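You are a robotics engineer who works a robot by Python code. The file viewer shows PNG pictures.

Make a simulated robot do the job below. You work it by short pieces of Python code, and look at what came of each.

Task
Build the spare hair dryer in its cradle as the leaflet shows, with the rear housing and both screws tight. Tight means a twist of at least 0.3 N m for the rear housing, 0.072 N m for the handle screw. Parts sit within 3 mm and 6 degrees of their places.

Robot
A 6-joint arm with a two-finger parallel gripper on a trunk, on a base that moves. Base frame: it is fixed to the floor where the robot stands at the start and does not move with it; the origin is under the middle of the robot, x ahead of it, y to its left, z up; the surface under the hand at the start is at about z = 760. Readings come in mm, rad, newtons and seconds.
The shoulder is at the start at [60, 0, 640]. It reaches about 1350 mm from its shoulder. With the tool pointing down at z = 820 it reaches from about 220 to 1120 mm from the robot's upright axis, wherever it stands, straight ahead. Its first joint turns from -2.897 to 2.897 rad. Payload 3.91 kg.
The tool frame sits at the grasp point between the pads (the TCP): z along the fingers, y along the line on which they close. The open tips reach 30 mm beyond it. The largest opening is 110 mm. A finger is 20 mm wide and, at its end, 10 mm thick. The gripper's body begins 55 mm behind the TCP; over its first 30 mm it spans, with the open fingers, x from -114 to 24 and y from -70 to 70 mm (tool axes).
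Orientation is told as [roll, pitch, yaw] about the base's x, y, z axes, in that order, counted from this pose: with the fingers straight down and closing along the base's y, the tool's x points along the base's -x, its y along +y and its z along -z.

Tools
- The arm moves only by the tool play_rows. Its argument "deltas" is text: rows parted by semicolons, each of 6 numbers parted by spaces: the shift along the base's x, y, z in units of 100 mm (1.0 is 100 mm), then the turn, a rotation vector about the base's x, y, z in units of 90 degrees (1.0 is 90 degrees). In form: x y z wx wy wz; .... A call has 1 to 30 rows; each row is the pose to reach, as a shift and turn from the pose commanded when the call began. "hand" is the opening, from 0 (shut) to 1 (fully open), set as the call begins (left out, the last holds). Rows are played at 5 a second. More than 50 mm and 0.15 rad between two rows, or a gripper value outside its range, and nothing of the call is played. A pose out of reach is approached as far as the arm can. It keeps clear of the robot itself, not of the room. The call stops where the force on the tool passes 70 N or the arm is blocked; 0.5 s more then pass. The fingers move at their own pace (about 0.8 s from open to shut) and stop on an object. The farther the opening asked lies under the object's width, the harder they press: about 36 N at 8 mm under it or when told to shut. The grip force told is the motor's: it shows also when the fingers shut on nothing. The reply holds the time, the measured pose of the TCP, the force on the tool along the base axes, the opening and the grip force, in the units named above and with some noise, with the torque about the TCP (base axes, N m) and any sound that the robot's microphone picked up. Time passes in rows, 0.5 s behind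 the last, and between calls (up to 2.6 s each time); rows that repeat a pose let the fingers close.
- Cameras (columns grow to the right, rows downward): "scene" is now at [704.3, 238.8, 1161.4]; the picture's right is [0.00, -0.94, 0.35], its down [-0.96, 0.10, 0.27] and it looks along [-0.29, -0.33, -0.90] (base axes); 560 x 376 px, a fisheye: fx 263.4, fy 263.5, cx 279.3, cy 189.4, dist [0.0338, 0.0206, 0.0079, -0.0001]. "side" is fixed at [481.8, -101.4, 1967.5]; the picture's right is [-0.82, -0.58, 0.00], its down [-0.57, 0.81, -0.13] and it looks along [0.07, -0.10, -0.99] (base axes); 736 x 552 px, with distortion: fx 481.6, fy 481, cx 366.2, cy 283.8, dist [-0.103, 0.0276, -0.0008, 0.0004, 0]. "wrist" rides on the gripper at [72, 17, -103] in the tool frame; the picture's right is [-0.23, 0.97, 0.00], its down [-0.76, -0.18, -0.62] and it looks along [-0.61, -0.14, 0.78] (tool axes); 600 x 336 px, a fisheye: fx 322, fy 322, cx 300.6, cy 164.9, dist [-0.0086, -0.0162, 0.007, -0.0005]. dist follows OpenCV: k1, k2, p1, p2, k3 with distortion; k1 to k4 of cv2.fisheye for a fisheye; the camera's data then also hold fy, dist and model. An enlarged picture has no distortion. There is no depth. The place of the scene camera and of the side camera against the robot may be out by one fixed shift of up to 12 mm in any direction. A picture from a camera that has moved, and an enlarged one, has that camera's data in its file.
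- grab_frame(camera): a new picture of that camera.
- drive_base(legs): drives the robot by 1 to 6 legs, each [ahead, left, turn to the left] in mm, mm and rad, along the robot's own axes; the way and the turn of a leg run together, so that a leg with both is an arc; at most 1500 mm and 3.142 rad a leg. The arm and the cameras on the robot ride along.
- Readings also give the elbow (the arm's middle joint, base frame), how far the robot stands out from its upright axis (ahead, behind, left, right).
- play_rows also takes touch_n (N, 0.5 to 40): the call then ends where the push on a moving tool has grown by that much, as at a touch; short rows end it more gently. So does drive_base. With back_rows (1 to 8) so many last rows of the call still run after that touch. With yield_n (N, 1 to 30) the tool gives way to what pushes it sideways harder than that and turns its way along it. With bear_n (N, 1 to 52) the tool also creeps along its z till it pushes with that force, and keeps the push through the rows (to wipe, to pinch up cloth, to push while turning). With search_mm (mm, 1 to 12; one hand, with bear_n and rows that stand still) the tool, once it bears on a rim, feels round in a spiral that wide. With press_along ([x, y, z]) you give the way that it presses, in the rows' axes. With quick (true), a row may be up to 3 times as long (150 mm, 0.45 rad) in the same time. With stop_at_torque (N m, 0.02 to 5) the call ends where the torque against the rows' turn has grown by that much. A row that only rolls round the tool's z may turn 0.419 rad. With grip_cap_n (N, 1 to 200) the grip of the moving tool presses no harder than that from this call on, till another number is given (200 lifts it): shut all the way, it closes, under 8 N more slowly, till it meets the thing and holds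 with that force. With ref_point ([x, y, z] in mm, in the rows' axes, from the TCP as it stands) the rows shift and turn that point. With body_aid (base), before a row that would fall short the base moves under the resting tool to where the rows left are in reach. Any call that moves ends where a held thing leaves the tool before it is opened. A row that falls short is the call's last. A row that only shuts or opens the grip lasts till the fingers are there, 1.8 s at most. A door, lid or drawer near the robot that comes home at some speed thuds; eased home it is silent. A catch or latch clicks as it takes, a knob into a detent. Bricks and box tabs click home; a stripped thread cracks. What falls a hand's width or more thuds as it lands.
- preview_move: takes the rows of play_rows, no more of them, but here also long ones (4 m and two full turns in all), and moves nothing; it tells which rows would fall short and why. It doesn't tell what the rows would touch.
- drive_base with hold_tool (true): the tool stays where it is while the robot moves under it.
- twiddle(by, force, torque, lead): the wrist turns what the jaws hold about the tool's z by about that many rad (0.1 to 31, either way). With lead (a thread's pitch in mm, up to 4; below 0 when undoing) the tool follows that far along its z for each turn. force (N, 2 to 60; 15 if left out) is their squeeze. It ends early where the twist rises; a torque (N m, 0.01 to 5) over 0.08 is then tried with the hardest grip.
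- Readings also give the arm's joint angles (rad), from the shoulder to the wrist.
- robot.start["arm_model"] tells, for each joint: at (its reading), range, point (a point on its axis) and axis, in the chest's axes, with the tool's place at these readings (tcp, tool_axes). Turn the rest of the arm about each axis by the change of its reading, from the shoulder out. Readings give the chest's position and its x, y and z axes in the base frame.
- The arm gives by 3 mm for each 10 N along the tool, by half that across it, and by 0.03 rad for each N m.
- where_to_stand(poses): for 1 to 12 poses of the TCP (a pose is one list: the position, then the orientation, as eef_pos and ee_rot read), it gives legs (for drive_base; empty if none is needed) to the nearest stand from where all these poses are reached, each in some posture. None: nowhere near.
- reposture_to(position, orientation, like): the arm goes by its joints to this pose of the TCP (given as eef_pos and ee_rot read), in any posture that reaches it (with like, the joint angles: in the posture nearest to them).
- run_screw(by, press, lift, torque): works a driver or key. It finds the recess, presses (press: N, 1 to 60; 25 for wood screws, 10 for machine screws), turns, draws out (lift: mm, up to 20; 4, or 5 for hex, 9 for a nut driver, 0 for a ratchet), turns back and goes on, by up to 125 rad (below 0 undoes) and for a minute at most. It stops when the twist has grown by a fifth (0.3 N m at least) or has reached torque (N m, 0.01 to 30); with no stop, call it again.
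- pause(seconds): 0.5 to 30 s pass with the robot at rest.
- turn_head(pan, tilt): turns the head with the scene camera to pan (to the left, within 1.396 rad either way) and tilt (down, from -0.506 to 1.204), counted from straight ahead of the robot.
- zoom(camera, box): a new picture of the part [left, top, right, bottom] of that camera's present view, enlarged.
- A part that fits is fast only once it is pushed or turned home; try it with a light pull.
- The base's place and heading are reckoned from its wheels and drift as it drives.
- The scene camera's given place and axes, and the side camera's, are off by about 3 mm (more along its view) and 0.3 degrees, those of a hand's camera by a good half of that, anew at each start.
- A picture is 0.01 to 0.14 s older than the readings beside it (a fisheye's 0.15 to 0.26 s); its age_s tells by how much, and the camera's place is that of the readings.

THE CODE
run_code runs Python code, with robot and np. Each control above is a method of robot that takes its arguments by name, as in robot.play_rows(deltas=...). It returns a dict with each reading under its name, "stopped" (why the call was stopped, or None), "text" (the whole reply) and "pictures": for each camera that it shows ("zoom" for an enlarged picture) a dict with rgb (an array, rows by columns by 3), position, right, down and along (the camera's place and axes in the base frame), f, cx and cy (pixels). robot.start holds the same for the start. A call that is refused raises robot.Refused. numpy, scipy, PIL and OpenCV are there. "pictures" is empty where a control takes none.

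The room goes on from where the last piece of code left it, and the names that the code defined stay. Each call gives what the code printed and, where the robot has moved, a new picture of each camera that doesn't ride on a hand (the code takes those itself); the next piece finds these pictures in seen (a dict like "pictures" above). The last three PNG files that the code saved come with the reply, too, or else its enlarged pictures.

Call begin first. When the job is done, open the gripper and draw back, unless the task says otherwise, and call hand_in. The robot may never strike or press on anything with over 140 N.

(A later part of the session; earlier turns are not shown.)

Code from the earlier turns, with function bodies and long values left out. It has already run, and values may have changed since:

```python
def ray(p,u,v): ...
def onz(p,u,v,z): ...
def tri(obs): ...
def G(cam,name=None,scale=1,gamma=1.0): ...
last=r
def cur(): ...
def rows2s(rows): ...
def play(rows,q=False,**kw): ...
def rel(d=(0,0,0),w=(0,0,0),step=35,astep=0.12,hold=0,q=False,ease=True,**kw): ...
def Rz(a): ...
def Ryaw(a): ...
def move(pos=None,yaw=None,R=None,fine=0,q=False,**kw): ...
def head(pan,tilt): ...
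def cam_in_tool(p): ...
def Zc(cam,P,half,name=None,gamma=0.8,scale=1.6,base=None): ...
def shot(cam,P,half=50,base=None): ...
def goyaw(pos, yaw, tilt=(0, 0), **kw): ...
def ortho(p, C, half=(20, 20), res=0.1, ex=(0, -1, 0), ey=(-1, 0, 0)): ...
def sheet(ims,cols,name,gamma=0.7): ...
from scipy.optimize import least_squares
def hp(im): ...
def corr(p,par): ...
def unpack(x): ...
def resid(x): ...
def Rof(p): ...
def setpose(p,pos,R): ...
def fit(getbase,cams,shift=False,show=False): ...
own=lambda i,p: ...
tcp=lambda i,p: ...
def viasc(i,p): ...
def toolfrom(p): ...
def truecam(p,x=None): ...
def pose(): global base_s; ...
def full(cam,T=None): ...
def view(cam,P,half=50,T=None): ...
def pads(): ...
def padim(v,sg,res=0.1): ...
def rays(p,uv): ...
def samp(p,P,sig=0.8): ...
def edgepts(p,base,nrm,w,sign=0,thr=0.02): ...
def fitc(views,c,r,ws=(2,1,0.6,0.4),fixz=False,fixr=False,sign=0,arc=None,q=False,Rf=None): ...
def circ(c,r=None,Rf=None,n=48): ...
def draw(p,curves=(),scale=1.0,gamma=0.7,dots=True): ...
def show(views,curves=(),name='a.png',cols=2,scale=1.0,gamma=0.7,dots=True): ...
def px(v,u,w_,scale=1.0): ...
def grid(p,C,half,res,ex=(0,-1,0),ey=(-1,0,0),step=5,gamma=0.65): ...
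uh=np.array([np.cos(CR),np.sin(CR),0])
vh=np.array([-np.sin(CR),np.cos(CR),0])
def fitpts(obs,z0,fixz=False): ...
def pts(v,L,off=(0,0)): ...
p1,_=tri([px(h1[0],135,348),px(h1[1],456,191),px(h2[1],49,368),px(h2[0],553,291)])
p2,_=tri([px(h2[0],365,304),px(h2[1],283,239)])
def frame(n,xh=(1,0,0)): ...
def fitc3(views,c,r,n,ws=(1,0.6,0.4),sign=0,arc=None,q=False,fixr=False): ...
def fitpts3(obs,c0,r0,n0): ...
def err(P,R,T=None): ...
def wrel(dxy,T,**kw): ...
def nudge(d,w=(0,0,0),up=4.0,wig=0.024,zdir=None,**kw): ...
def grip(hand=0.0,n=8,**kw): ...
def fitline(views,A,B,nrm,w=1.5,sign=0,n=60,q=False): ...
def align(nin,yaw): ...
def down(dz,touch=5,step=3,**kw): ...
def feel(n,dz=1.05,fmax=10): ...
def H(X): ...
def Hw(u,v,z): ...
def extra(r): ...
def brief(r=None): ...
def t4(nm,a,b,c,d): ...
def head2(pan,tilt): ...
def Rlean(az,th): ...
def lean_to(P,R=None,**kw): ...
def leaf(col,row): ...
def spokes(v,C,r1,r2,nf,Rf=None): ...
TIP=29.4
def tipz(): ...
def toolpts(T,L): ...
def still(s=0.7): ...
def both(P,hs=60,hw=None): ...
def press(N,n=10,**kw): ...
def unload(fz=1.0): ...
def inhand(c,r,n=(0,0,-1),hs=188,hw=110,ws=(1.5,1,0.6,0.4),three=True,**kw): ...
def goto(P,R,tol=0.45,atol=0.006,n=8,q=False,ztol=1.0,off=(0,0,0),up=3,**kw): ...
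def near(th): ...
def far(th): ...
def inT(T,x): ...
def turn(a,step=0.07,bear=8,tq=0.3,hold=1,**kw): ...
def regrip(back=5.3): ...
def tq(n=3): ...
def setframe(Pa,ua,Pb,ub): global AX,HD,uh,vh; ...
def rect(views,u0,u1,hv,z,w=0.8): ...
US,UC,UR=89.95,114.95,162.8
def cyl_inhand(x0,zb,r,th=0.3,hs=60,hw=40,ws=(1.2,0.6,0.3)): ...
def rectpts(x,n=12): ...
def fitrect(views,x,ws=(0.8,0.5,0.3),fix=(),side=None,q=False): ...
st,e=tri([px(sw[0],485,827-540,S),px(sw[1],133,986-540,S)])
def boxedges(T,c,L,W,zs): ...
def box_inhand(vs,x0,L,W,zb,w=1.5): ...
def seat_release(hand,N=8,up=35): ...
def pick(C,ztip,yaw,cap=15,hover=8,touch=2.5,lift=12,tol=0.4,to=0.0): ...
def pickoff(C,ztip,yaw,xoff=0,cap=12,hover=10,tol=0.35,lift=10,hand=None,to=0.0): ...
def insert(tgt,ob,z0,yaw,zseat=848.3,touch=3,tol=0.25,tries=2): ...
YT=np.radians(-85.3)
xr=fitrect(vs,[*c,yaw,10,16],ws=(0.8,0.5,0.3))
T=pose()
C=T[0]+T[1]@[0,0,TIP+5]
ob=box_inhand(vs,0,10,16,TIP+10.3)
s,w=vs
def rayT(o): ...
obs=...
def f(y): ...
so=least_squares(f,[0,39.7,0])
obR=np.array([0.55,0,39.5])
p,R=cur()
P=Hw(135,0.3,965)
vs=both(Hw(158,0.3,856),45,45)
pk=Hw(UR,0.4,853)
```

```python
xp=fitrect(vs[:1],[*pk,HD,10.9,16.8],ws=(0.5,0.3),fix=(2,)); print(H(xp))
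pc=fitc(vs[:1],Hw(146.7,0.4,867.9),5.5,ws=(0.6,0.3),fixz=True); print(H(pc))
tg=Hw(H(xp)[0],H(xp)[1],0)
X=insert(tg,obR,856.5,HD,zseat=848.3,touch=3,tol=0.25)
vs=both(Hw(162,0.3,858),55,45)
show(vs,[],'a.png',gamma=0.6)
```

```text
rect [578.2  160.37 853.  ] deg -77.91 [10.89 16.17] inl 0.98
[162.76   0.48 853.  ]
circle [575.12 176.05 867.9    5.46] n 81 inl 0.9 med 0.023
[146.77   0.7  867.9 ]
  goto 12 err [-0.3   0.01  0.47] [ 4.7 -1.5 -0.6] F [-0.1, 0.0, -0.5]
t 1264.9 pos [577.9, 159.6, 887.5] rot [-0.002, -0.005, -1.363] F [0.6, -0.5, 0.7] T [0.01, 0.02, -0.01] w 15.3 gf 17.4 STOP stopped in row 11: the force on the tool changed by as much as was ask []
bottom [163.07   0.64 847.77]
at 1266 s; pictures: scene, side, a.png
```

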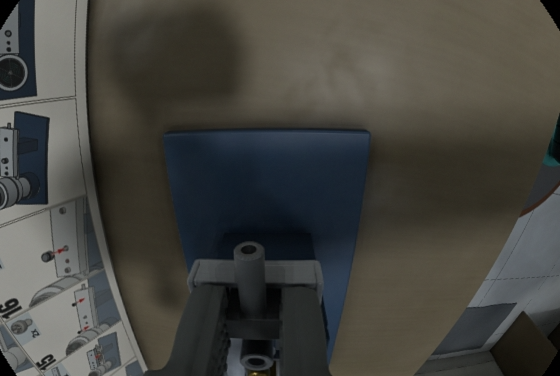

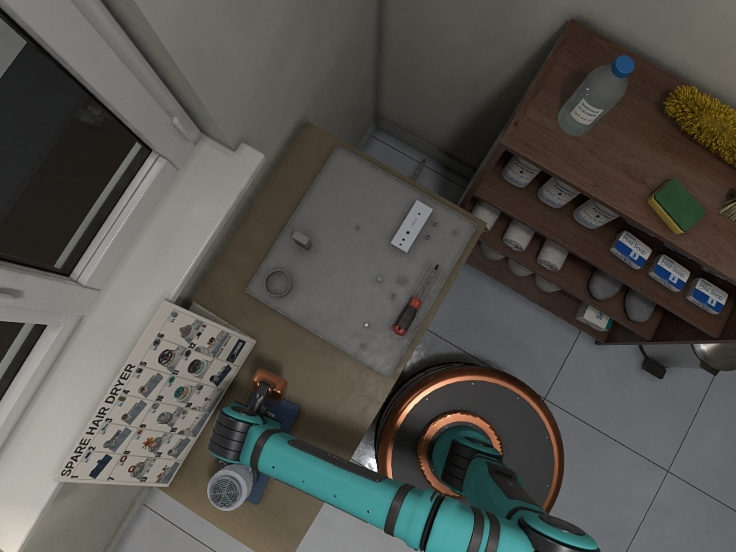

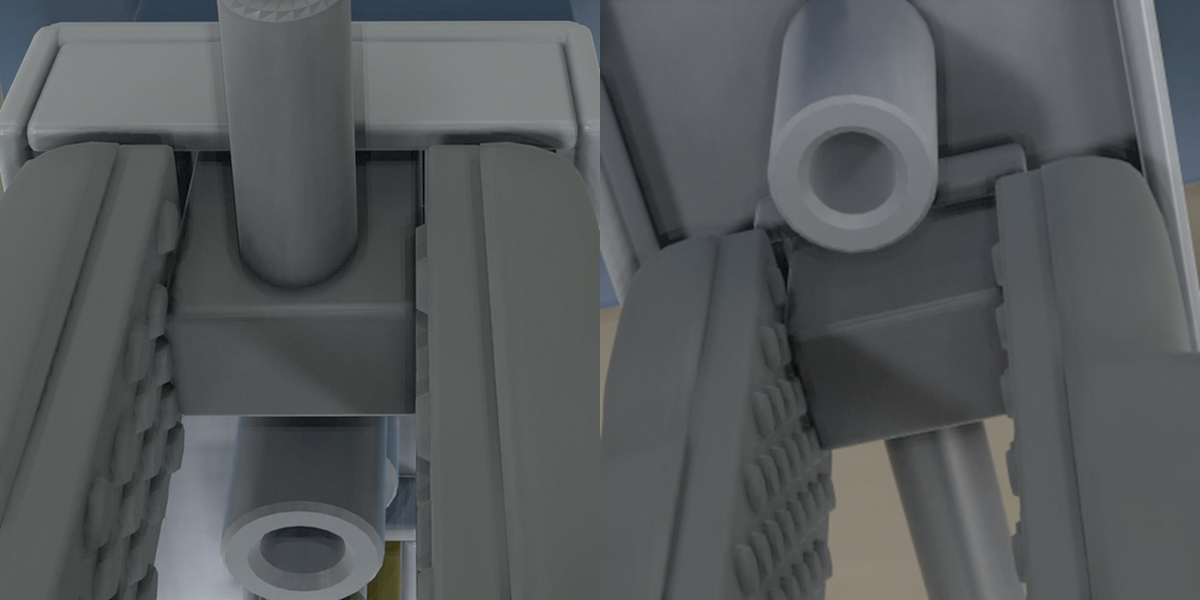

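```python
seat_release(0.21,N=6)
vs=both(Hw(162,0.3,860),45,40)
xr2=fitrect(vs,[*Hw(162.9,0.6,866.3),HD,10,16],ws=(0.8,0.5,0.3)); print(H(xr2))
show(vs,[rectpts(xr2)],'a.png',gamma=0.6)
```

```text
t 1267.4 pos [577.8, 159.8, 887.4] rot [0.0, -0.005, -1.363] F [0.4, 0.2, 5.4] T [0.01, 0.01, 0.0] w 15.3 gf 17.6  ['mean force: [-0.03, -0.68, 5.34]']
seated tips [163.4    0.62 857.82]
after opening [164.06   0.59 857.68] 23.1 [0.2, 0.3, 0.6]
rect [578.37 160.48 865.75] deg -77.29 [10.07 15.85] inl 0.86
[162.68   0.67 865.75]
at 1273 s; pictures: scene, side, a.png
```

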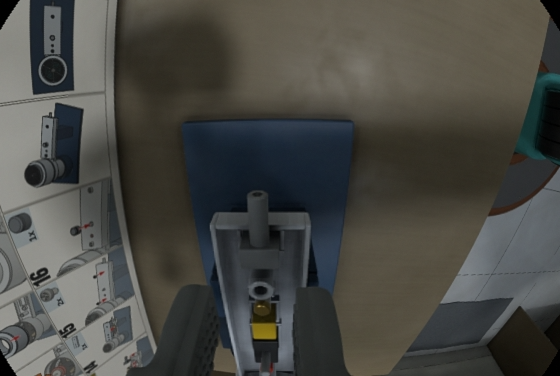

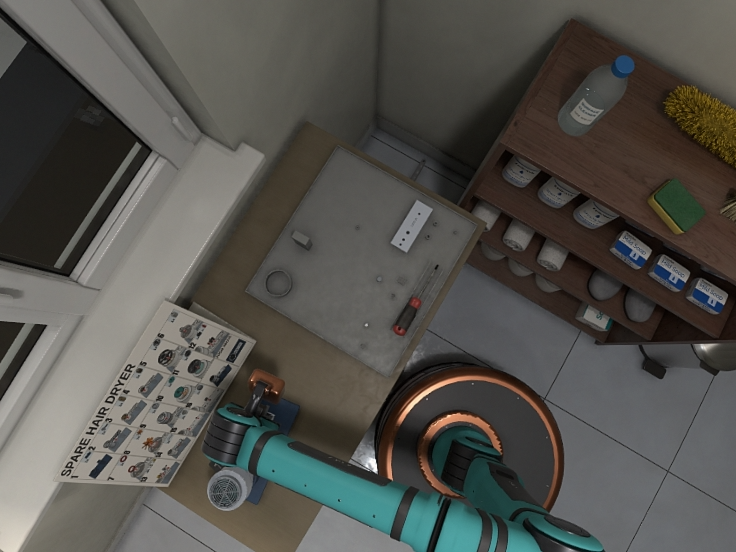

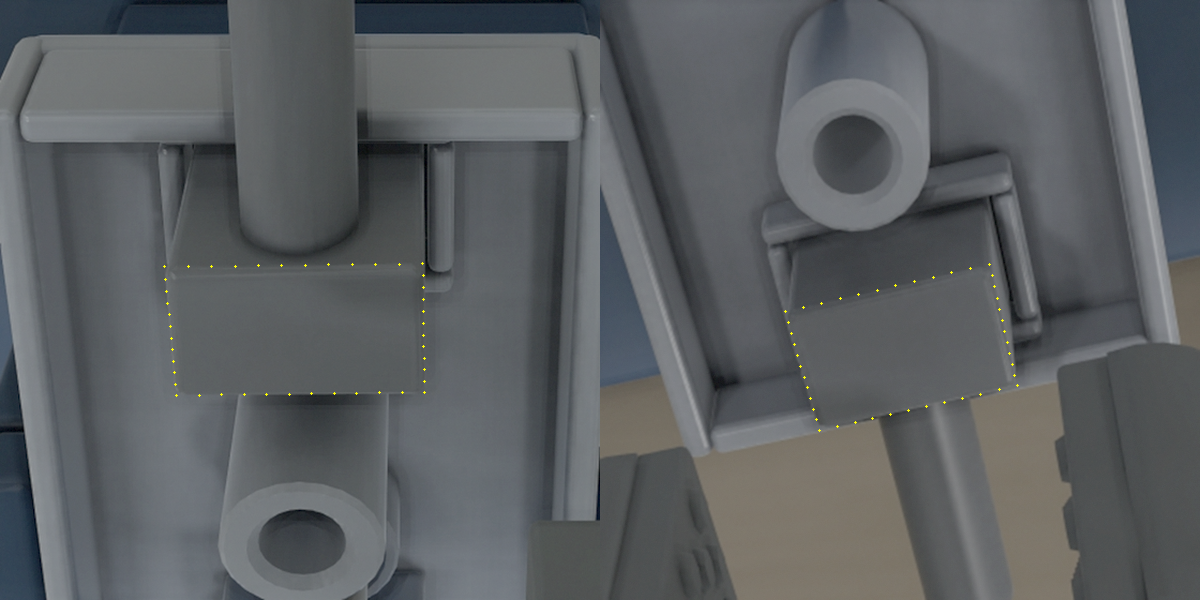

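```python
move(Hw(110,0.5,945),yaw=HD,hold=2,step=15,hand=0.6)
still(); T=pose()
V={}
for nm,u,z,r_ in (('p1',53.7,867.9,5.5),('p2',146.7,867.9,5.5),('stem',89.7,878,2.5),('lamp',68.7,872,2.5)):
    c=Hw(u,0.5,z); V[nm]=[view('scene',c,28,T),view('wrist',c,28,T)]
p1=fitc(V['p1'],Hw(53.7,0.4,867.9),5.5,ws=(1,0.6,0.3)); p2=fitc(V['p2'],Hw(146.7,0.6,867.9),5.5,ws=(1,0.6,0.3))
st=fitc(V['stem'],Hw(89.7,0.1,878),2.5,ws=(1,0.6,0.3))
print(H(p1),H(p2),H(st))
show(V['p1']+V['p2']+V['stem']+V['lamp'],[circ(p1),circ(p2),circ(st)],'a.png',cols=4,scale=0.6,gamma=0.6)
```

```text
t 1274.9 pos [566.2, 213.4, 947.3] rot [0.005, -0.007, -1.364] F [-0.4, 0.6, -0.2] T [-0.01, -0.01, 0.02] w 66.1 gf 0.1  ['mean force: [0.07, -0.01, -0.04]']
Traceback (most recent call last):
  File "code132", line 6, in <module>
    p1=fitc(V['p1'],Hw(53.7,0.4,867.9),5.5,ws=(1,0.6,0.3)); p2=fitc(V['p2'],Hw(146.7,0.6,867.9),5.5,ws=(1,0.6,0.3))
  File "code25", line 43, in fitc
    so=least_squares(f,x,loss='cauchy',f_scale=w/5); x=so.x
  File "code25", line 42, in f
    return np.r_[np.concatenate(o),((y[:3]-x0[:3])@nz)*(100 if fixz else 0.01),(y[3]-x0[3])*(100 if fixr else 0.01)]
                 ~~~~~~~~~~~~~~^^^
ValueError: need at least one array to concatenate
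at 1276 s; pictures: scene, side, 1858_zoom.png, 1859_zoom.png, 1860_zoom.png
```

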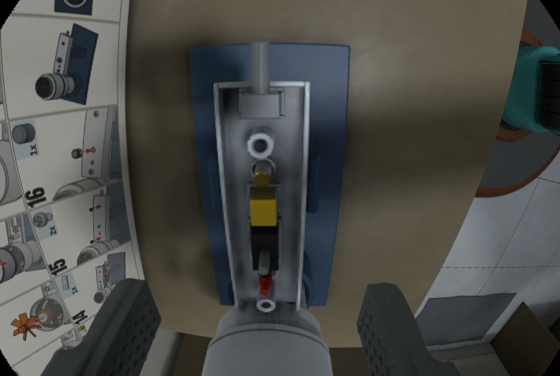

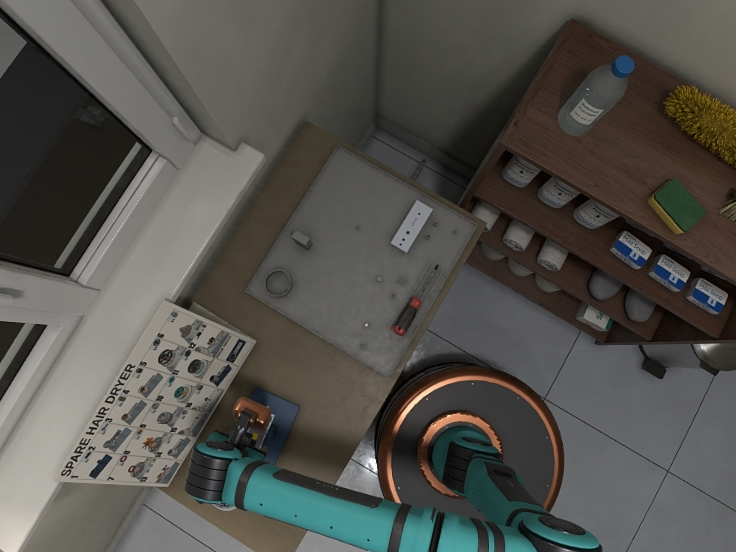

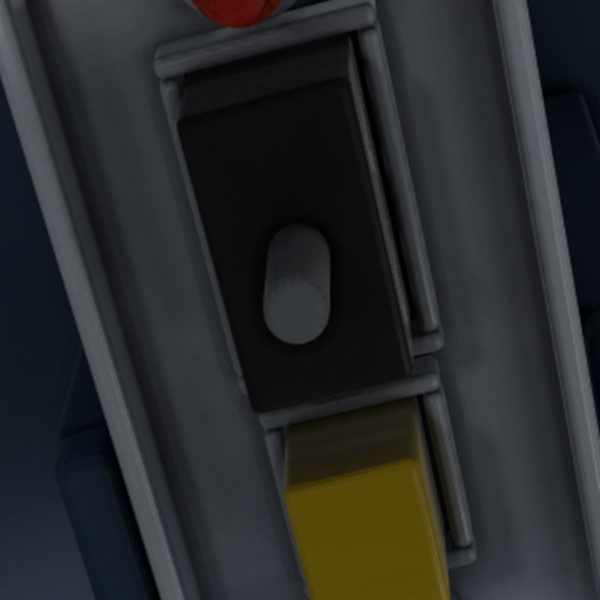

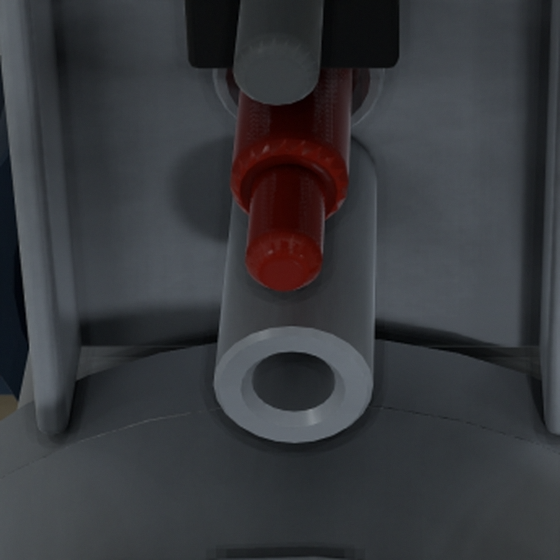

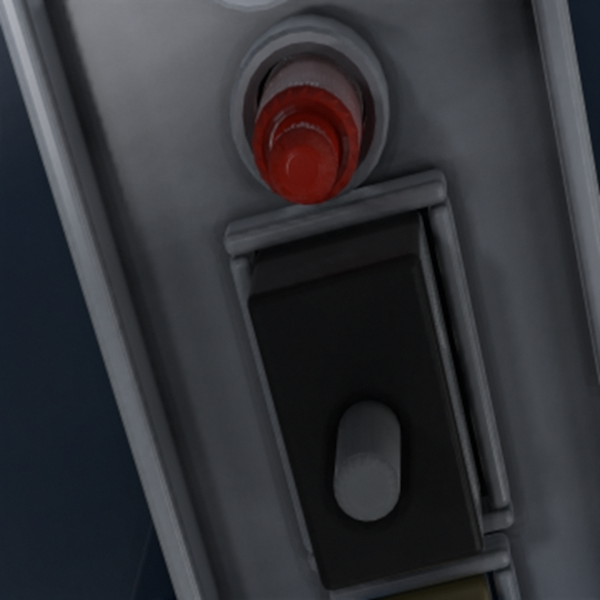

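```python
show(V['p1']+V['p2'],[circ(Hw(53.7,0.4,867.9),5.5),circ(Hw(146.7,0.6,867.9),5.5)],'a.png',cols=4,scale=0.6,gamma=0.6)
```

```text
at 1276 s; pictures: a.png
```

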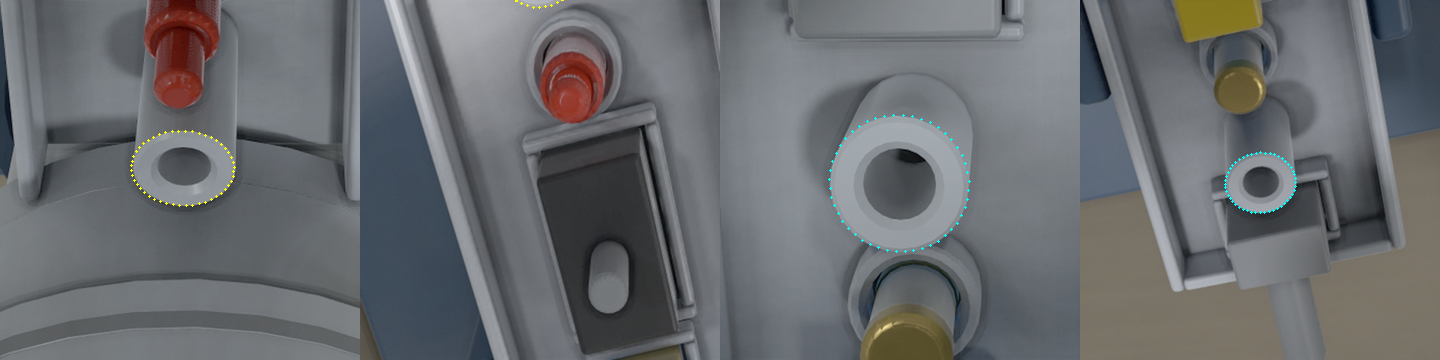

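```python
p1=fitc(V['p1'][:1],Hw(53.7,0.4,867.9),5.5,ws=(0.6,0.3),fixz=True); p2=fitc(V['p2'],Hw(146.7,0.6,867.9),5.5,ws=(0.6,0.3))
st=fitc(V['stem'],Hw(89.7,0.1,878),2.5,ws=(1,0.6,0.3),arc=far(0.0))
print(H(p1),H(p2),H(st))
s,w=V['lamp']
Xl,e=tri([(s,284,272),(w,297,175)]); print('lamp top',H(Xl),e)
show(V['stem']+V['lamp'],[circ(p1),circ(p2),circ(st),circ(Xl,1.4)],'a.png',cols=2,scale=0.9,gamma=0.6)
```

```text
circle [555.57 266.95 867.9    5.49] n 119 inl 0.97 med 0.035
circle [575.05 176.15 867.81   5.48] n 239 inl 0.92 med 0.032
circle [562.82 231.57 877.66   2.51] n 120 inl 0.99 med 0.024
[ 53.8   0.3 867.9] [146.66   0.64 867.81] [ 89.91   0.1  877.66]
lamp top [ 69.03   0.18 872.56] [0.17, 0.17]
at 1276 s; pictures: a.png
```

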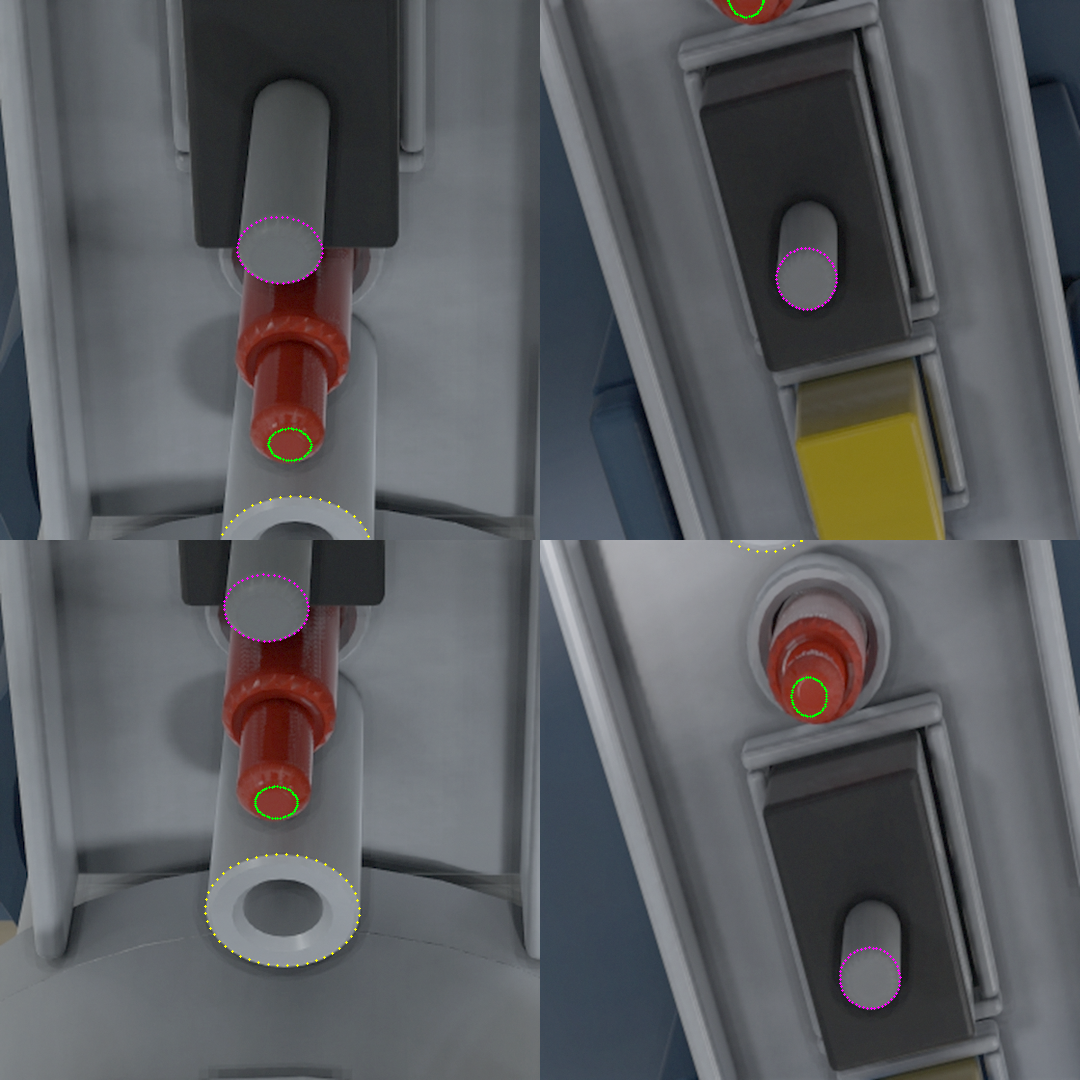

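```python
setframe(p1,53.9,p2,146.9); post1=p1; post2=p2
p,R=cur(); move([p[0],p[1],1000],R=R,q=True)
move([560,-385,1000],yaw=YT,q=True)
move([558,-385,900],yaw=YT,hold=2,hand=0.75)
vs=both([560,-415,780],150,130)
show(vs,[],'a.png',gamma=0.7)
```

```text
frame [544.26 319.72 881.8 ] -77.9 len 92.86
t 1283.6 pos [556.8, -385.1, 898.2] rot [0.003, 0.005, -1.49] F [0.4, 0.3, 0.6] T [-0.02, 0.0, 0.02] w 82.3 gf 0.1  ['mean force: [0.2, -0.26, -0.81]']
at 1284 s; pictures: scene, side, a.png
```

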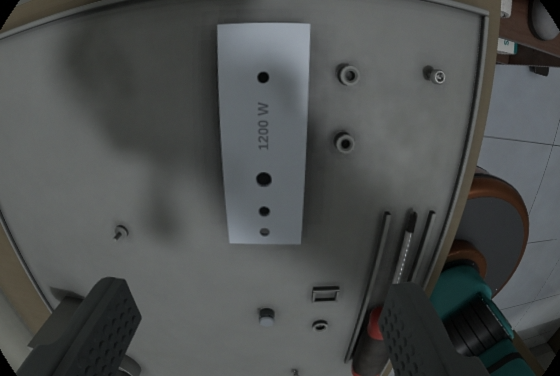

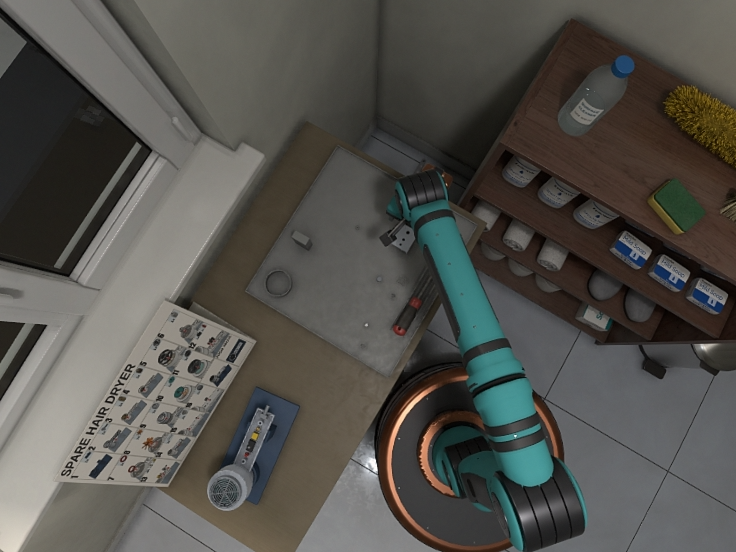

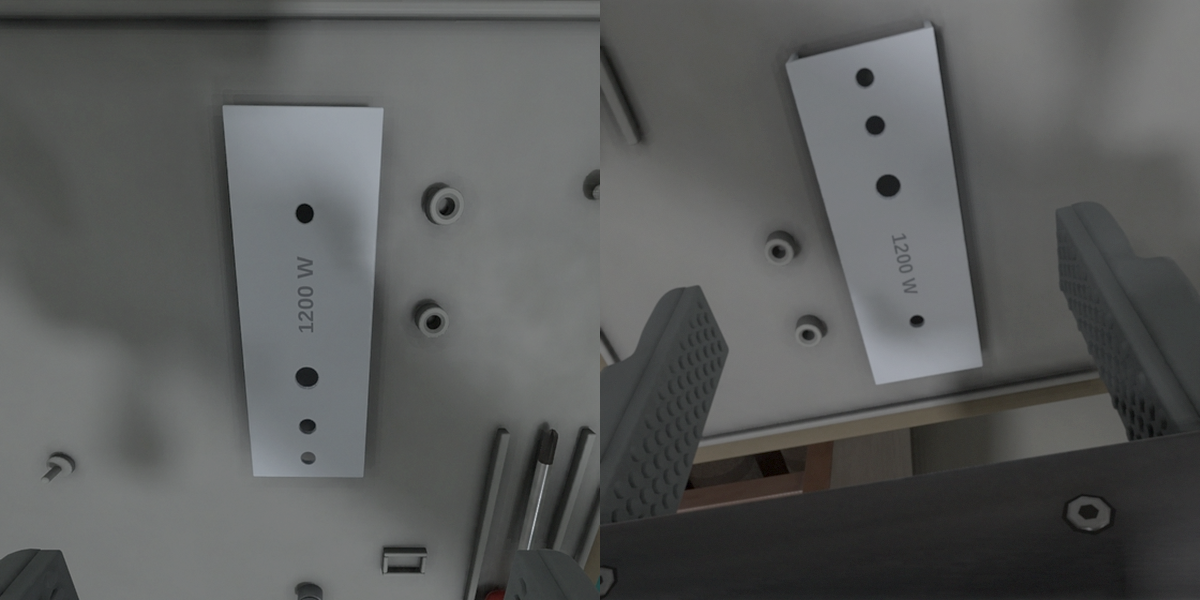

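```python
s,w=vs
A=[((223,105),(982,366)),((384,108),(876,384)),((363,477),(786,64)),((254,476),(933,27))]
Q=[]
for a,b in A:
    X,e=tri([px(s,*a),px(w,b[0]-600,b[1])]); print(X,e); Q.append(X)
Q=np.array(Q); c=Q.mean(0); d=(Q[0]+Q[1]-Q[2]-Q[3]); yaw=np.arctan2(d[1],d[0]); print(c,np.degrees(yaw),np.linalg.norm(d)/2)
xc=fitrect(vs,[*c,yaw,np.linalg.norm(d)/2,42],ws=(1.2,0.6,0.4))
hs=[]
for a,b,r_ in (((308,458),(865,77),2.6),((308,426),(875,125),2.9),((307,377),(888,185),3.5),((305,214),(917,321),2.6)):
    X=onz(*px(s,*a),xc[2]); v2=[view('scene',X,28),view('wrist',X,28)]
    h=fitc(v2,X,r_,ws=(0.8,0.5,0.3),arc='near'); hs.append(h)
    e=np.array([np.cos(xc[3]),np.sin(xc[3]),0]); print('   along',(h[:3]-xc[:3])@e,'across',np.cross(e,h[:3]-xc[:3])[2])
v3=[view('scene',Q[2:].mean(0),45),view('wrist',Q[2:].mean(0),70),view('scene',Q[:2].mean(0),60),v2[0]]
show(v3,[rectpts(xc)]+[circ(h) for h in hs],'a.png',gamma=0.6,scale=0.9)
```

```text
[ 589.5  -477.04  783.47] [0.04, 0.04]
[ 542.79 -480.22  783.38] [0.14, 0.14]
[ 533.65 -349.93  783.84] [0.1, 0.1]
[ 580.16 -346.49  783.63] [0.25, 0.25]
[ 561.53 -413.42  783.58] -85.94731627132327 130.74843130923412
rect [ 561.64 -413.35  783.18] deg -85.92 [131.33  42.27] inl 0.96
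circle [ 557.58 -357.53  783.36    2.93] n 128 inl 0.98 med 0.022
   along -55.96722710468427 across -0.07597654459637226
circle [ 558.65 -372.47  783.29    3.31] n 128 inl 0.98 med 0.028
   along -40.98741820430571 across -0.07369869956854114
circle [ 560.14 -394.08  784.84    4.36] n 122 inl 0.73 med 0.045
   along -19.332737836912198 across -0.12319733936428534
circle [ 564.23 -450.25  783.46    2.91] n 128 inl 0.96 med 0.019
   along 36.99184929271075 across -0.04347371596151328
at 1284 s; pictures: a.png
```

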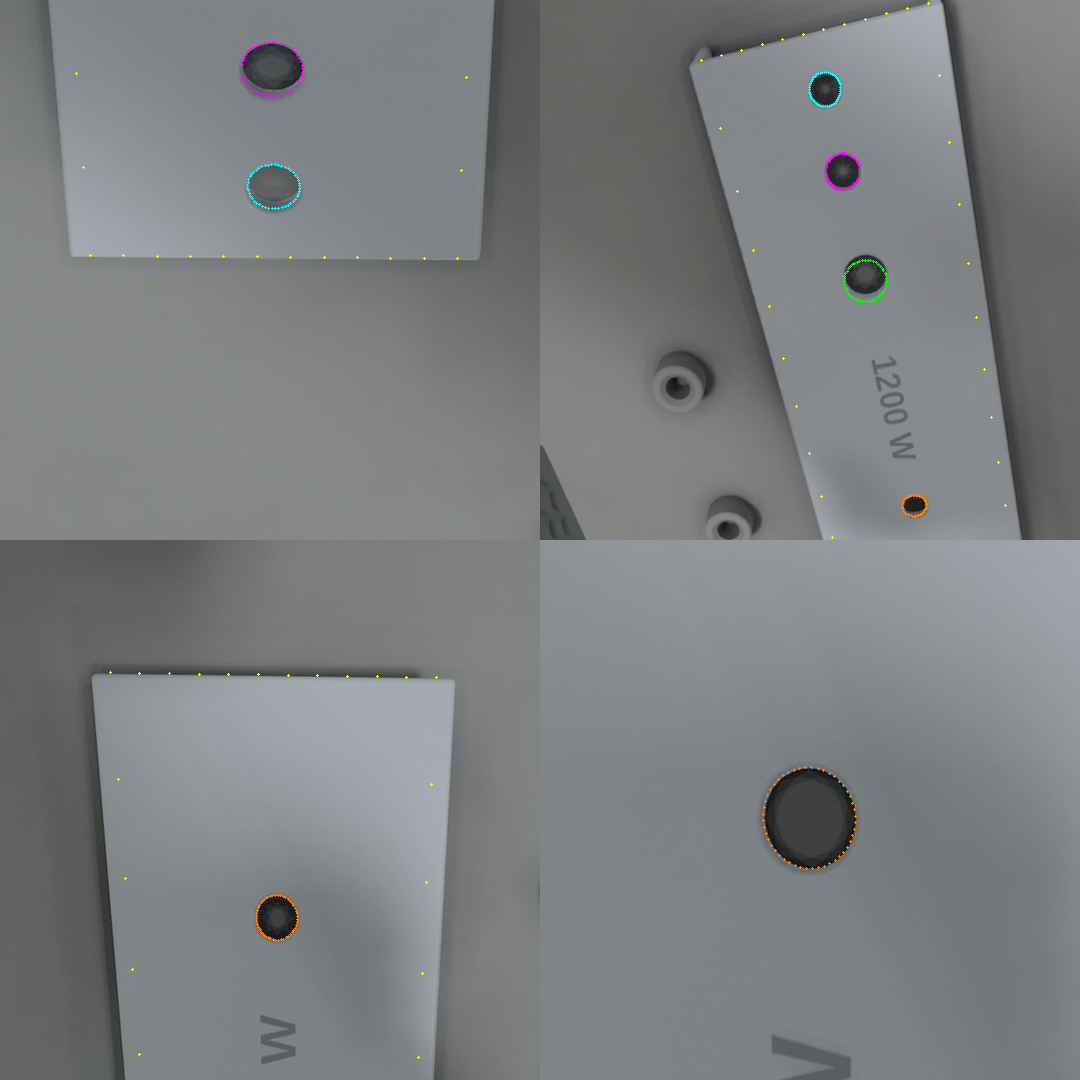

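```python
xc=fitrect(vs,[*xc[:4],131.3,46.7],ws=(0.8,0.5,0.3))
print('tubes',onz(*px(s,433,321),775),onz(*px(s,446,205),775))
e=hs[3][:3]-hs[0][:3]; ycov=np.arctan2(e[1],e[0]); print(np.degrees(ycov))
ec=np.array([np.cos(ycov),np.sin(ycov),0]); Cc=hs[0][:3]+ec*56.0
pickoff(Cc,772.5,ycov,xoff=0,cap=25,hover=15,hand=0.52,lift=16,tol=0.4)
still(); T=pose()
vs=[full('scene',T),full('wrist',T)]
show([view('scene',T[0]+T[1]@[-20,0,19],188,T),view('wrist',T[0]+T[1]@[30,0,19],168,T)],[],'a.png')
```

```text
rect [ 561.61 -413.34  783.18] deg -85.86 [131.35  47.09] inl 0.96
tubes [ 514.06 -417.06  775.  ] [ 517.21 -456.72  775.  ]
-85.89706276396785
  goto 6 err [0.15 0.13 0.07] [-2.2  4.9 -0.7] F [-1.1, 0.1, 0.6]
tips [ 562.04 -413.82  772.83] off [ 0.46 -0.43]
t 1300.0 pos [562.0, -413.4, 801.3] rot [0.006, 0.003, -1.5] F [0.0, 0.3, 0.5] T [0.0, -0.01, -0.03] w 46.3 gf 24.5  ['mean force: [0.24, 0.1, 0.76]']
tips at grip [ 562.68 -413.46  773.2 ]
t 1301.7 pos [561.6, -413.9, 816.8] rot [0.004, 0.003, -1.5] F [-1.1, 0.6, -0.5] T [-0.03, -0.02, -0.03] w 46.3 gf 24.4  ['mean force: [0.17, -0.15, -0.65]']
at 1302 s; pictures: scene, side, a.png
```

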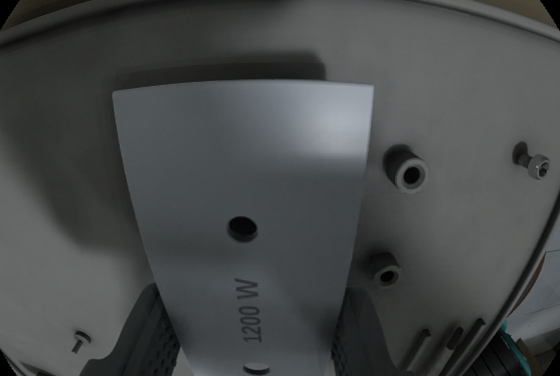

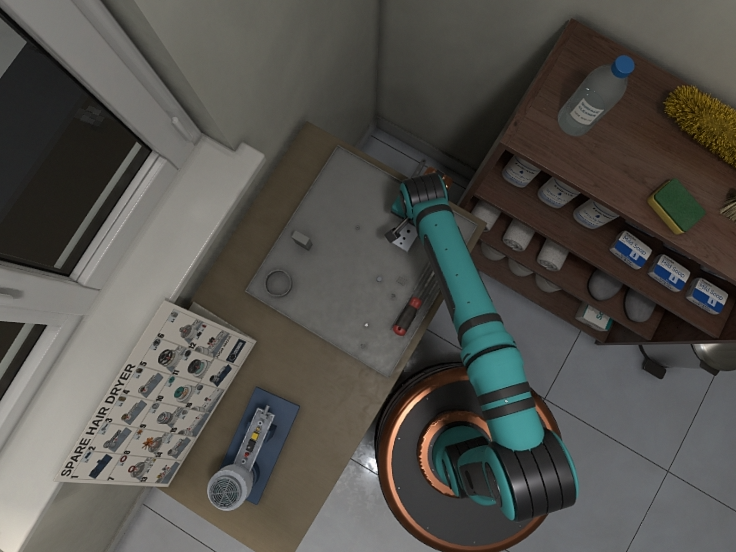

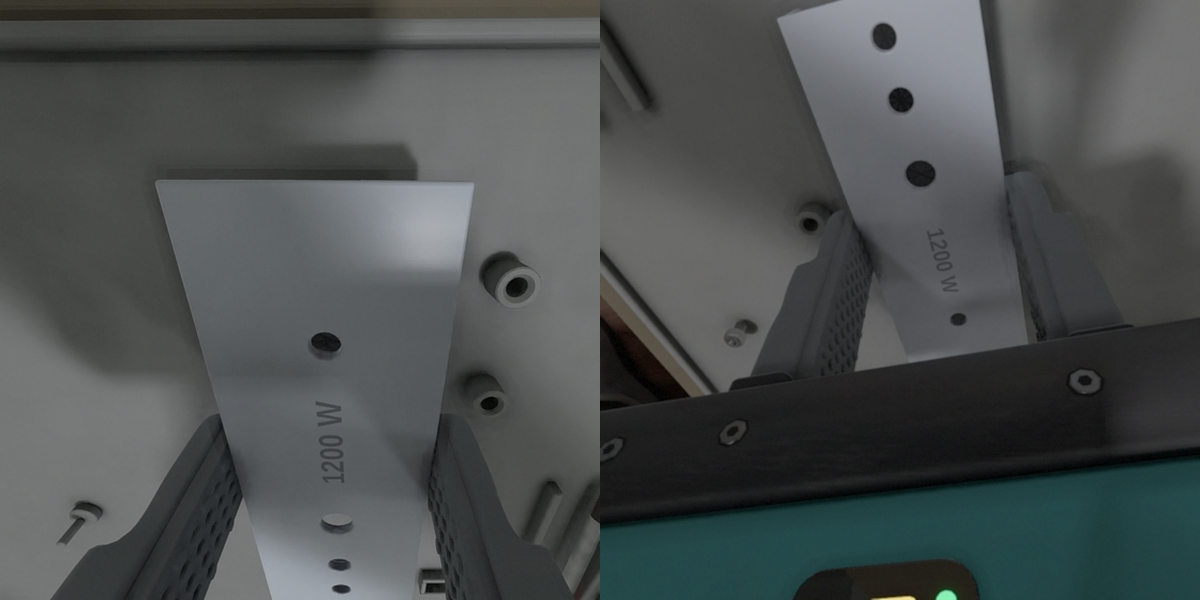

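```python
def cover_inhand():
    still(); T=pose(); out=[];VV=[];cs=[]
    Rf=frame(-T[1][:,2])
    for x,r_ in ((56,2.92),(41,3.3),(20,4.3),(-37,2.92)):
        X=T[0]+T[1]@[x,0,19.3]; v2=[view('scene',X,28,T),view('wrist',X,28,T)]
        try:
            h=fitc(v2,X,r_,ws=(1.2,0.6,0.3),arc='near',Rf=Rf,fixr=(x!=20)); out.append(inT(T,h)); VV+=v2; cs.append(circ(h,Rf=Rf)); print('   ',inT(T,h))
        except Exception as e: print(x,e)
    return np.array(out),VV,cs
hh,VV,cs=cover_inhand()
show(VV,cs,'a.png',cols=4,scale=0.55)
```

```text
circle [ 557.25 -357.47  798.08    2.92] n 37 inl 1.0 med 0.012
    [56.31  0.1  19.5   2.92]
circle [ 558.36 -372.34  798.39    3.3 ] n 64 inl 1.0 med 0.014
    [41.41  0.14 19.14  3.3 ]
circle [ 559.84 -393.36  798.26    4.45] n 128 inl 0.91 med 0.037
    [20.34  0.1  19.19  4.45]
circle [ 563.92 -450.29  798.09    2.92] n 127 inl 0.91 med 0.036
    [-36.74   0.06  19.14   2.92]
at 1303 s; pictures: scene, side, a.png
```

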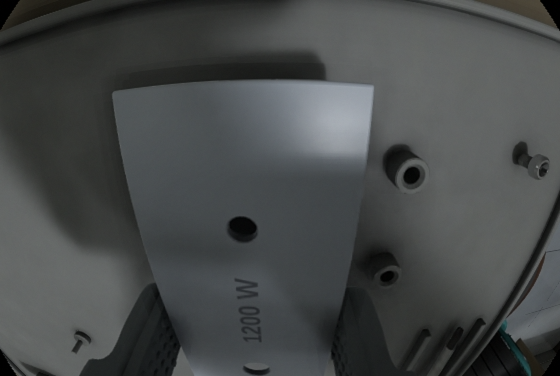

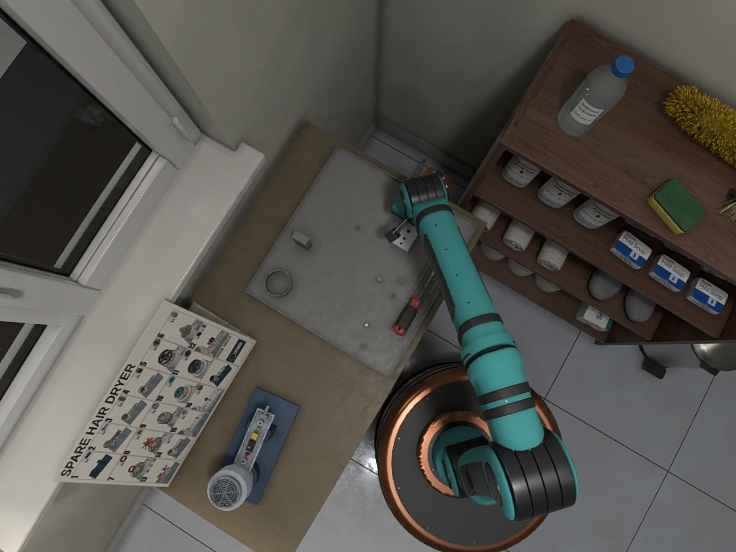

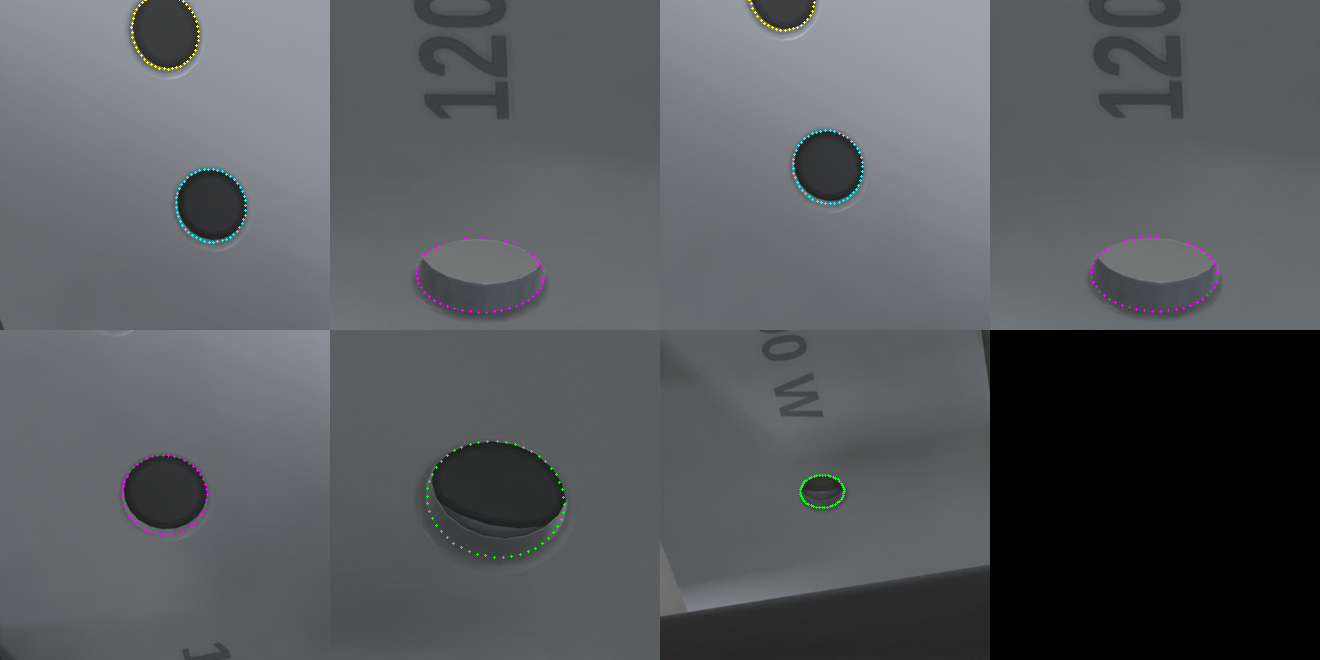

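```python
obC=np.array([0.3,0.1,19.2]); Rh=Ryaw(HD)
p,R=cur(); move([p[0],p[1],1000],R=R,q=True)
move(Hw(125,0,1000),R=Rh,q=True)
move(Hw(117,0,930)-Rh@obC,R=Rh,step=15,hold=1,q=True)
print(H(tipz()))
move(Hw(115,0,890)-Rh@obC,R=Rh,step=5,touch_n=4,hold=1)
still(); T=pose(); print('cover top centre',H(T[0]+T[1]@obC))
show([view('scene',Hw(150,0,880),188,T),view('wrist',Hw(60,0,880),130,T)],[],'a.png')
```

```text
[115.04  -0.03 918.15]
t 1314.2 pos [569.2, 207.6, 909.8] rot [0.0, -0.001, -1.36] F [-0.7, 0.2, -1.2] T [0.0, 0.0, -0.02] w 46.3 gf 24.5  []
cover top centre [116.11   0.43 890.35]
at 1315 s; pictures: scene, side, a.png
```

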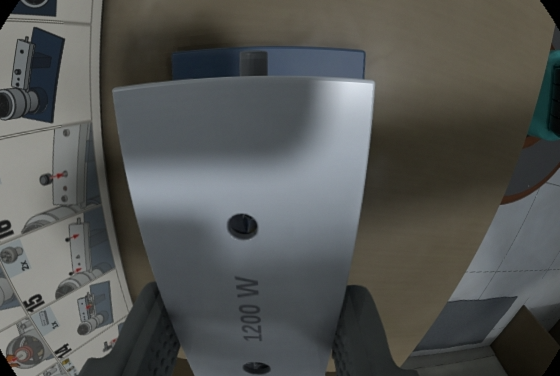

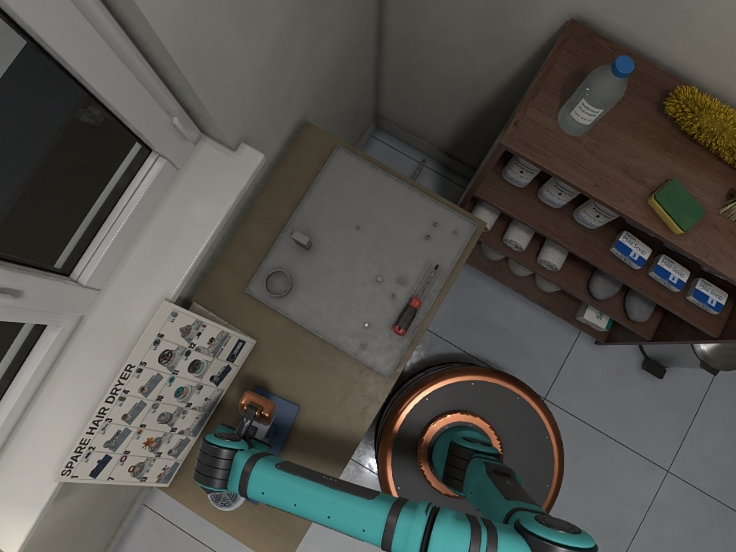

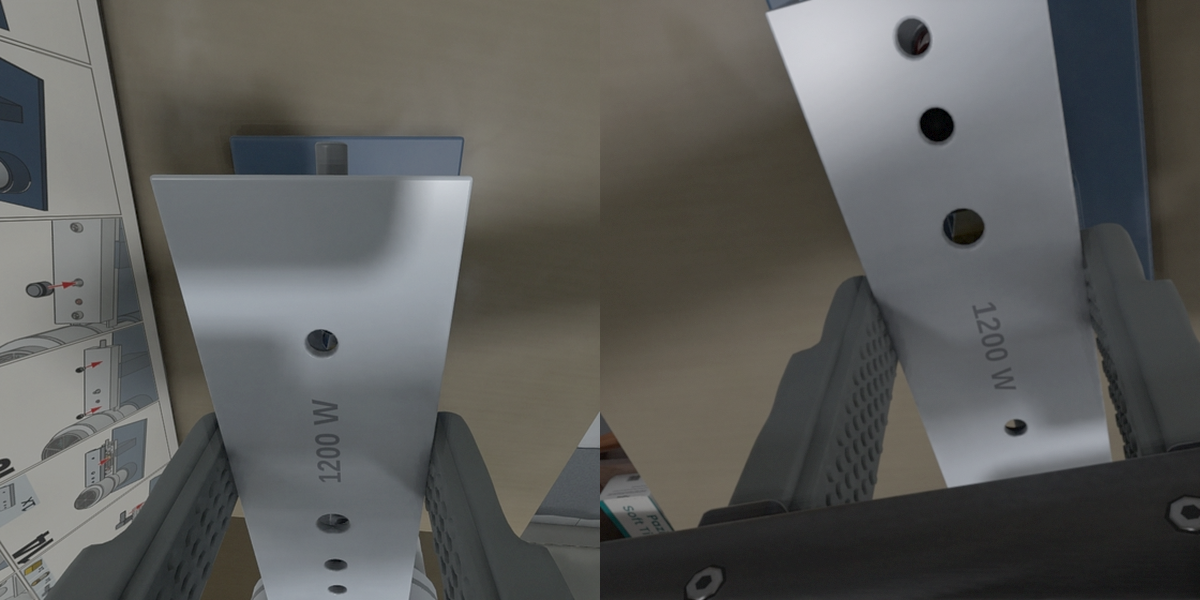

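```python
goto(Hw(109.9,0,883.5),Rh,off=obC,tol=0.25,atol=0.004,step=3,n=14)
T=pose(); print(H(T[0]+T[1]@obC))
r=down(6,3,step=1.1,hold=2)
still(); T=pose(); 
def covrep():
    T=pose(); print('centre',H(T[0]+T[1]@obC).round(2),'h0',H(T[0]+T[1]@[56.33,0.1,19.2]).round(2),'h3',H(T[0]+T[1]@[-36.72,0.1,19.2]).round(2),'F',last['wrist_force'],last['torque']); return T
covrep()
show([view('scene',Hw(165,0,870),90,T),view('wrist',Hw(75,0,875),70,T)],[],'a.png')
```

```text
goto 14 err [ 0.81 -0.11  0.14] [-3.5 -1.9  0.5] F [0.6, -0.7, -0.1]
[109.63  -0.77 883.36]
t 1339.8 pos [566.7, 211.5, 896.8] rot [0.0, 0.006, -1.36] F [-0.2, -0.6, 0.0] T [0.02, 0.01, 0.0] w 46.3 gf 24.2  ['mean force: [0.02, 0.01, -0.34]']
centre [109.08  -0.44 877.06] h0 [ 53.05  -0.42 877.27] h3 [146.1   -0.46 876.92] F [0.4, 0.4, -0.8] [-0.01, -0.02, -0.01]
at 1341 s; pictures: scene, side, a.png
```

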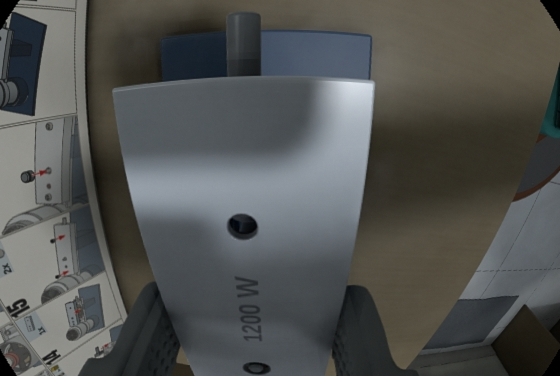

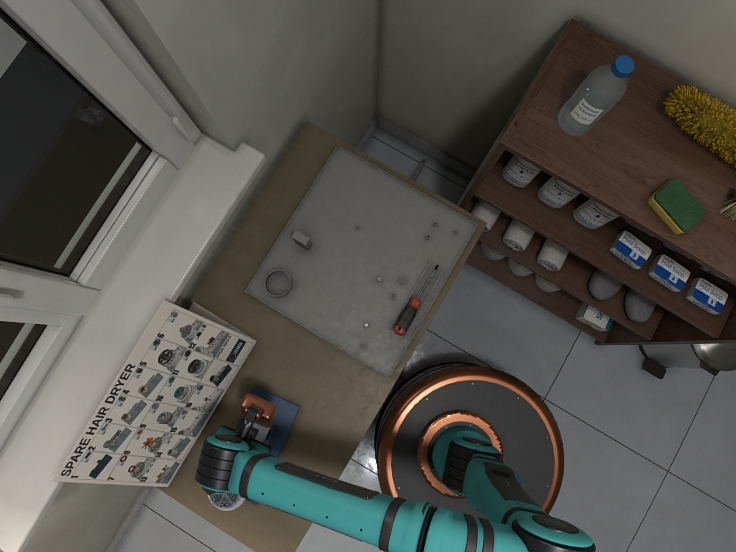

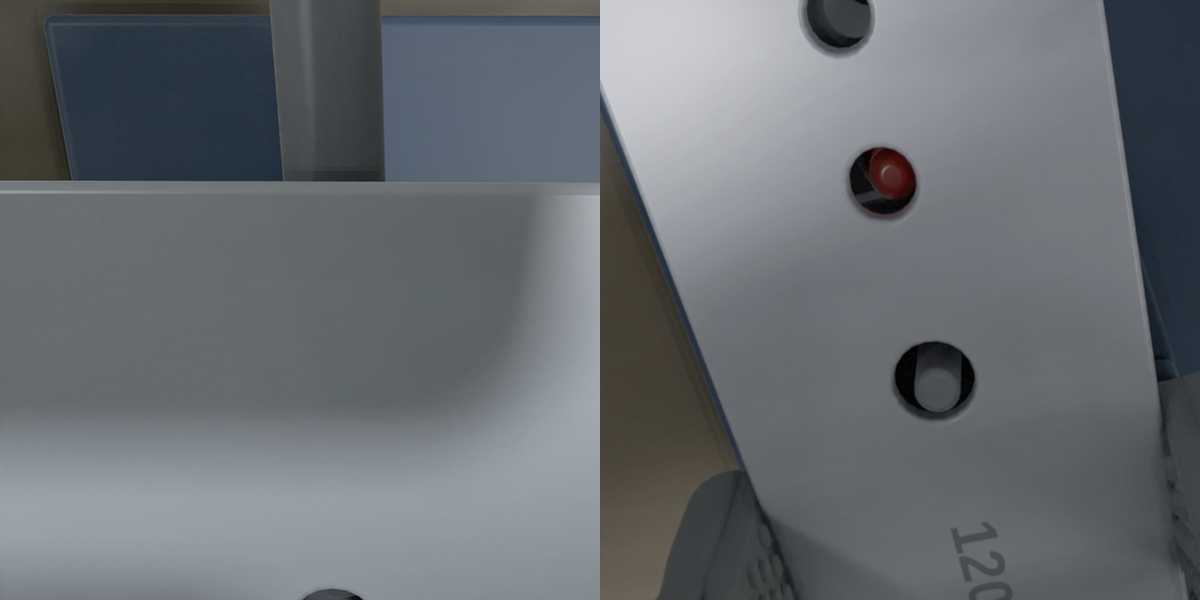

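```python
for k in range(4):
    T=pose(); c=H(T[0]+T[1]@obC); d=(109.95-c[0])*uh-c[1]*vh
    if np.linalg.norm(d)<0.3: break
    dz=(875.3-c[2])
    play([np.r_[d*0.8+[0,0,dz+2],0,0,0]]*2+[np.r_[d*0.8+[0,0,dz],0,0,0]]*3,q=True,touch_n=4); still(0.5); covrep()
```

```text
centre [110.41  -0.43 875.57] h0 [ 54.38  -0.4  875.78] h3 [147.43  -0.44 875.43] F [-0.4, 0.0, -0.4] [-0.02, 0.03, -0.01]
centre [109.62   0.67 875.97] h0 [ 53.59   0.7  876.18] h3 [146.64   0.65 875.83] F [0.1, -0.3, 0.4] [-0.01, 0.0, 0.02]
centre [110.02   0.58 874.66] h0 [ 53.99   0.61 874.87] h3 [147.04   0.56 874.52] F [-0.1, -0.2, -0.2] [-0.02, 0.01, -0.05]
centre [109.83  -0.3  875.57] h0 [ 53.8   -0.27 875.78] h3 [146.85  -0.32 875.43] F [0.8, 0.0, -0.1] [-0.03, 0.01, 0.02]
at 1347 s; pictures: scene, side
```

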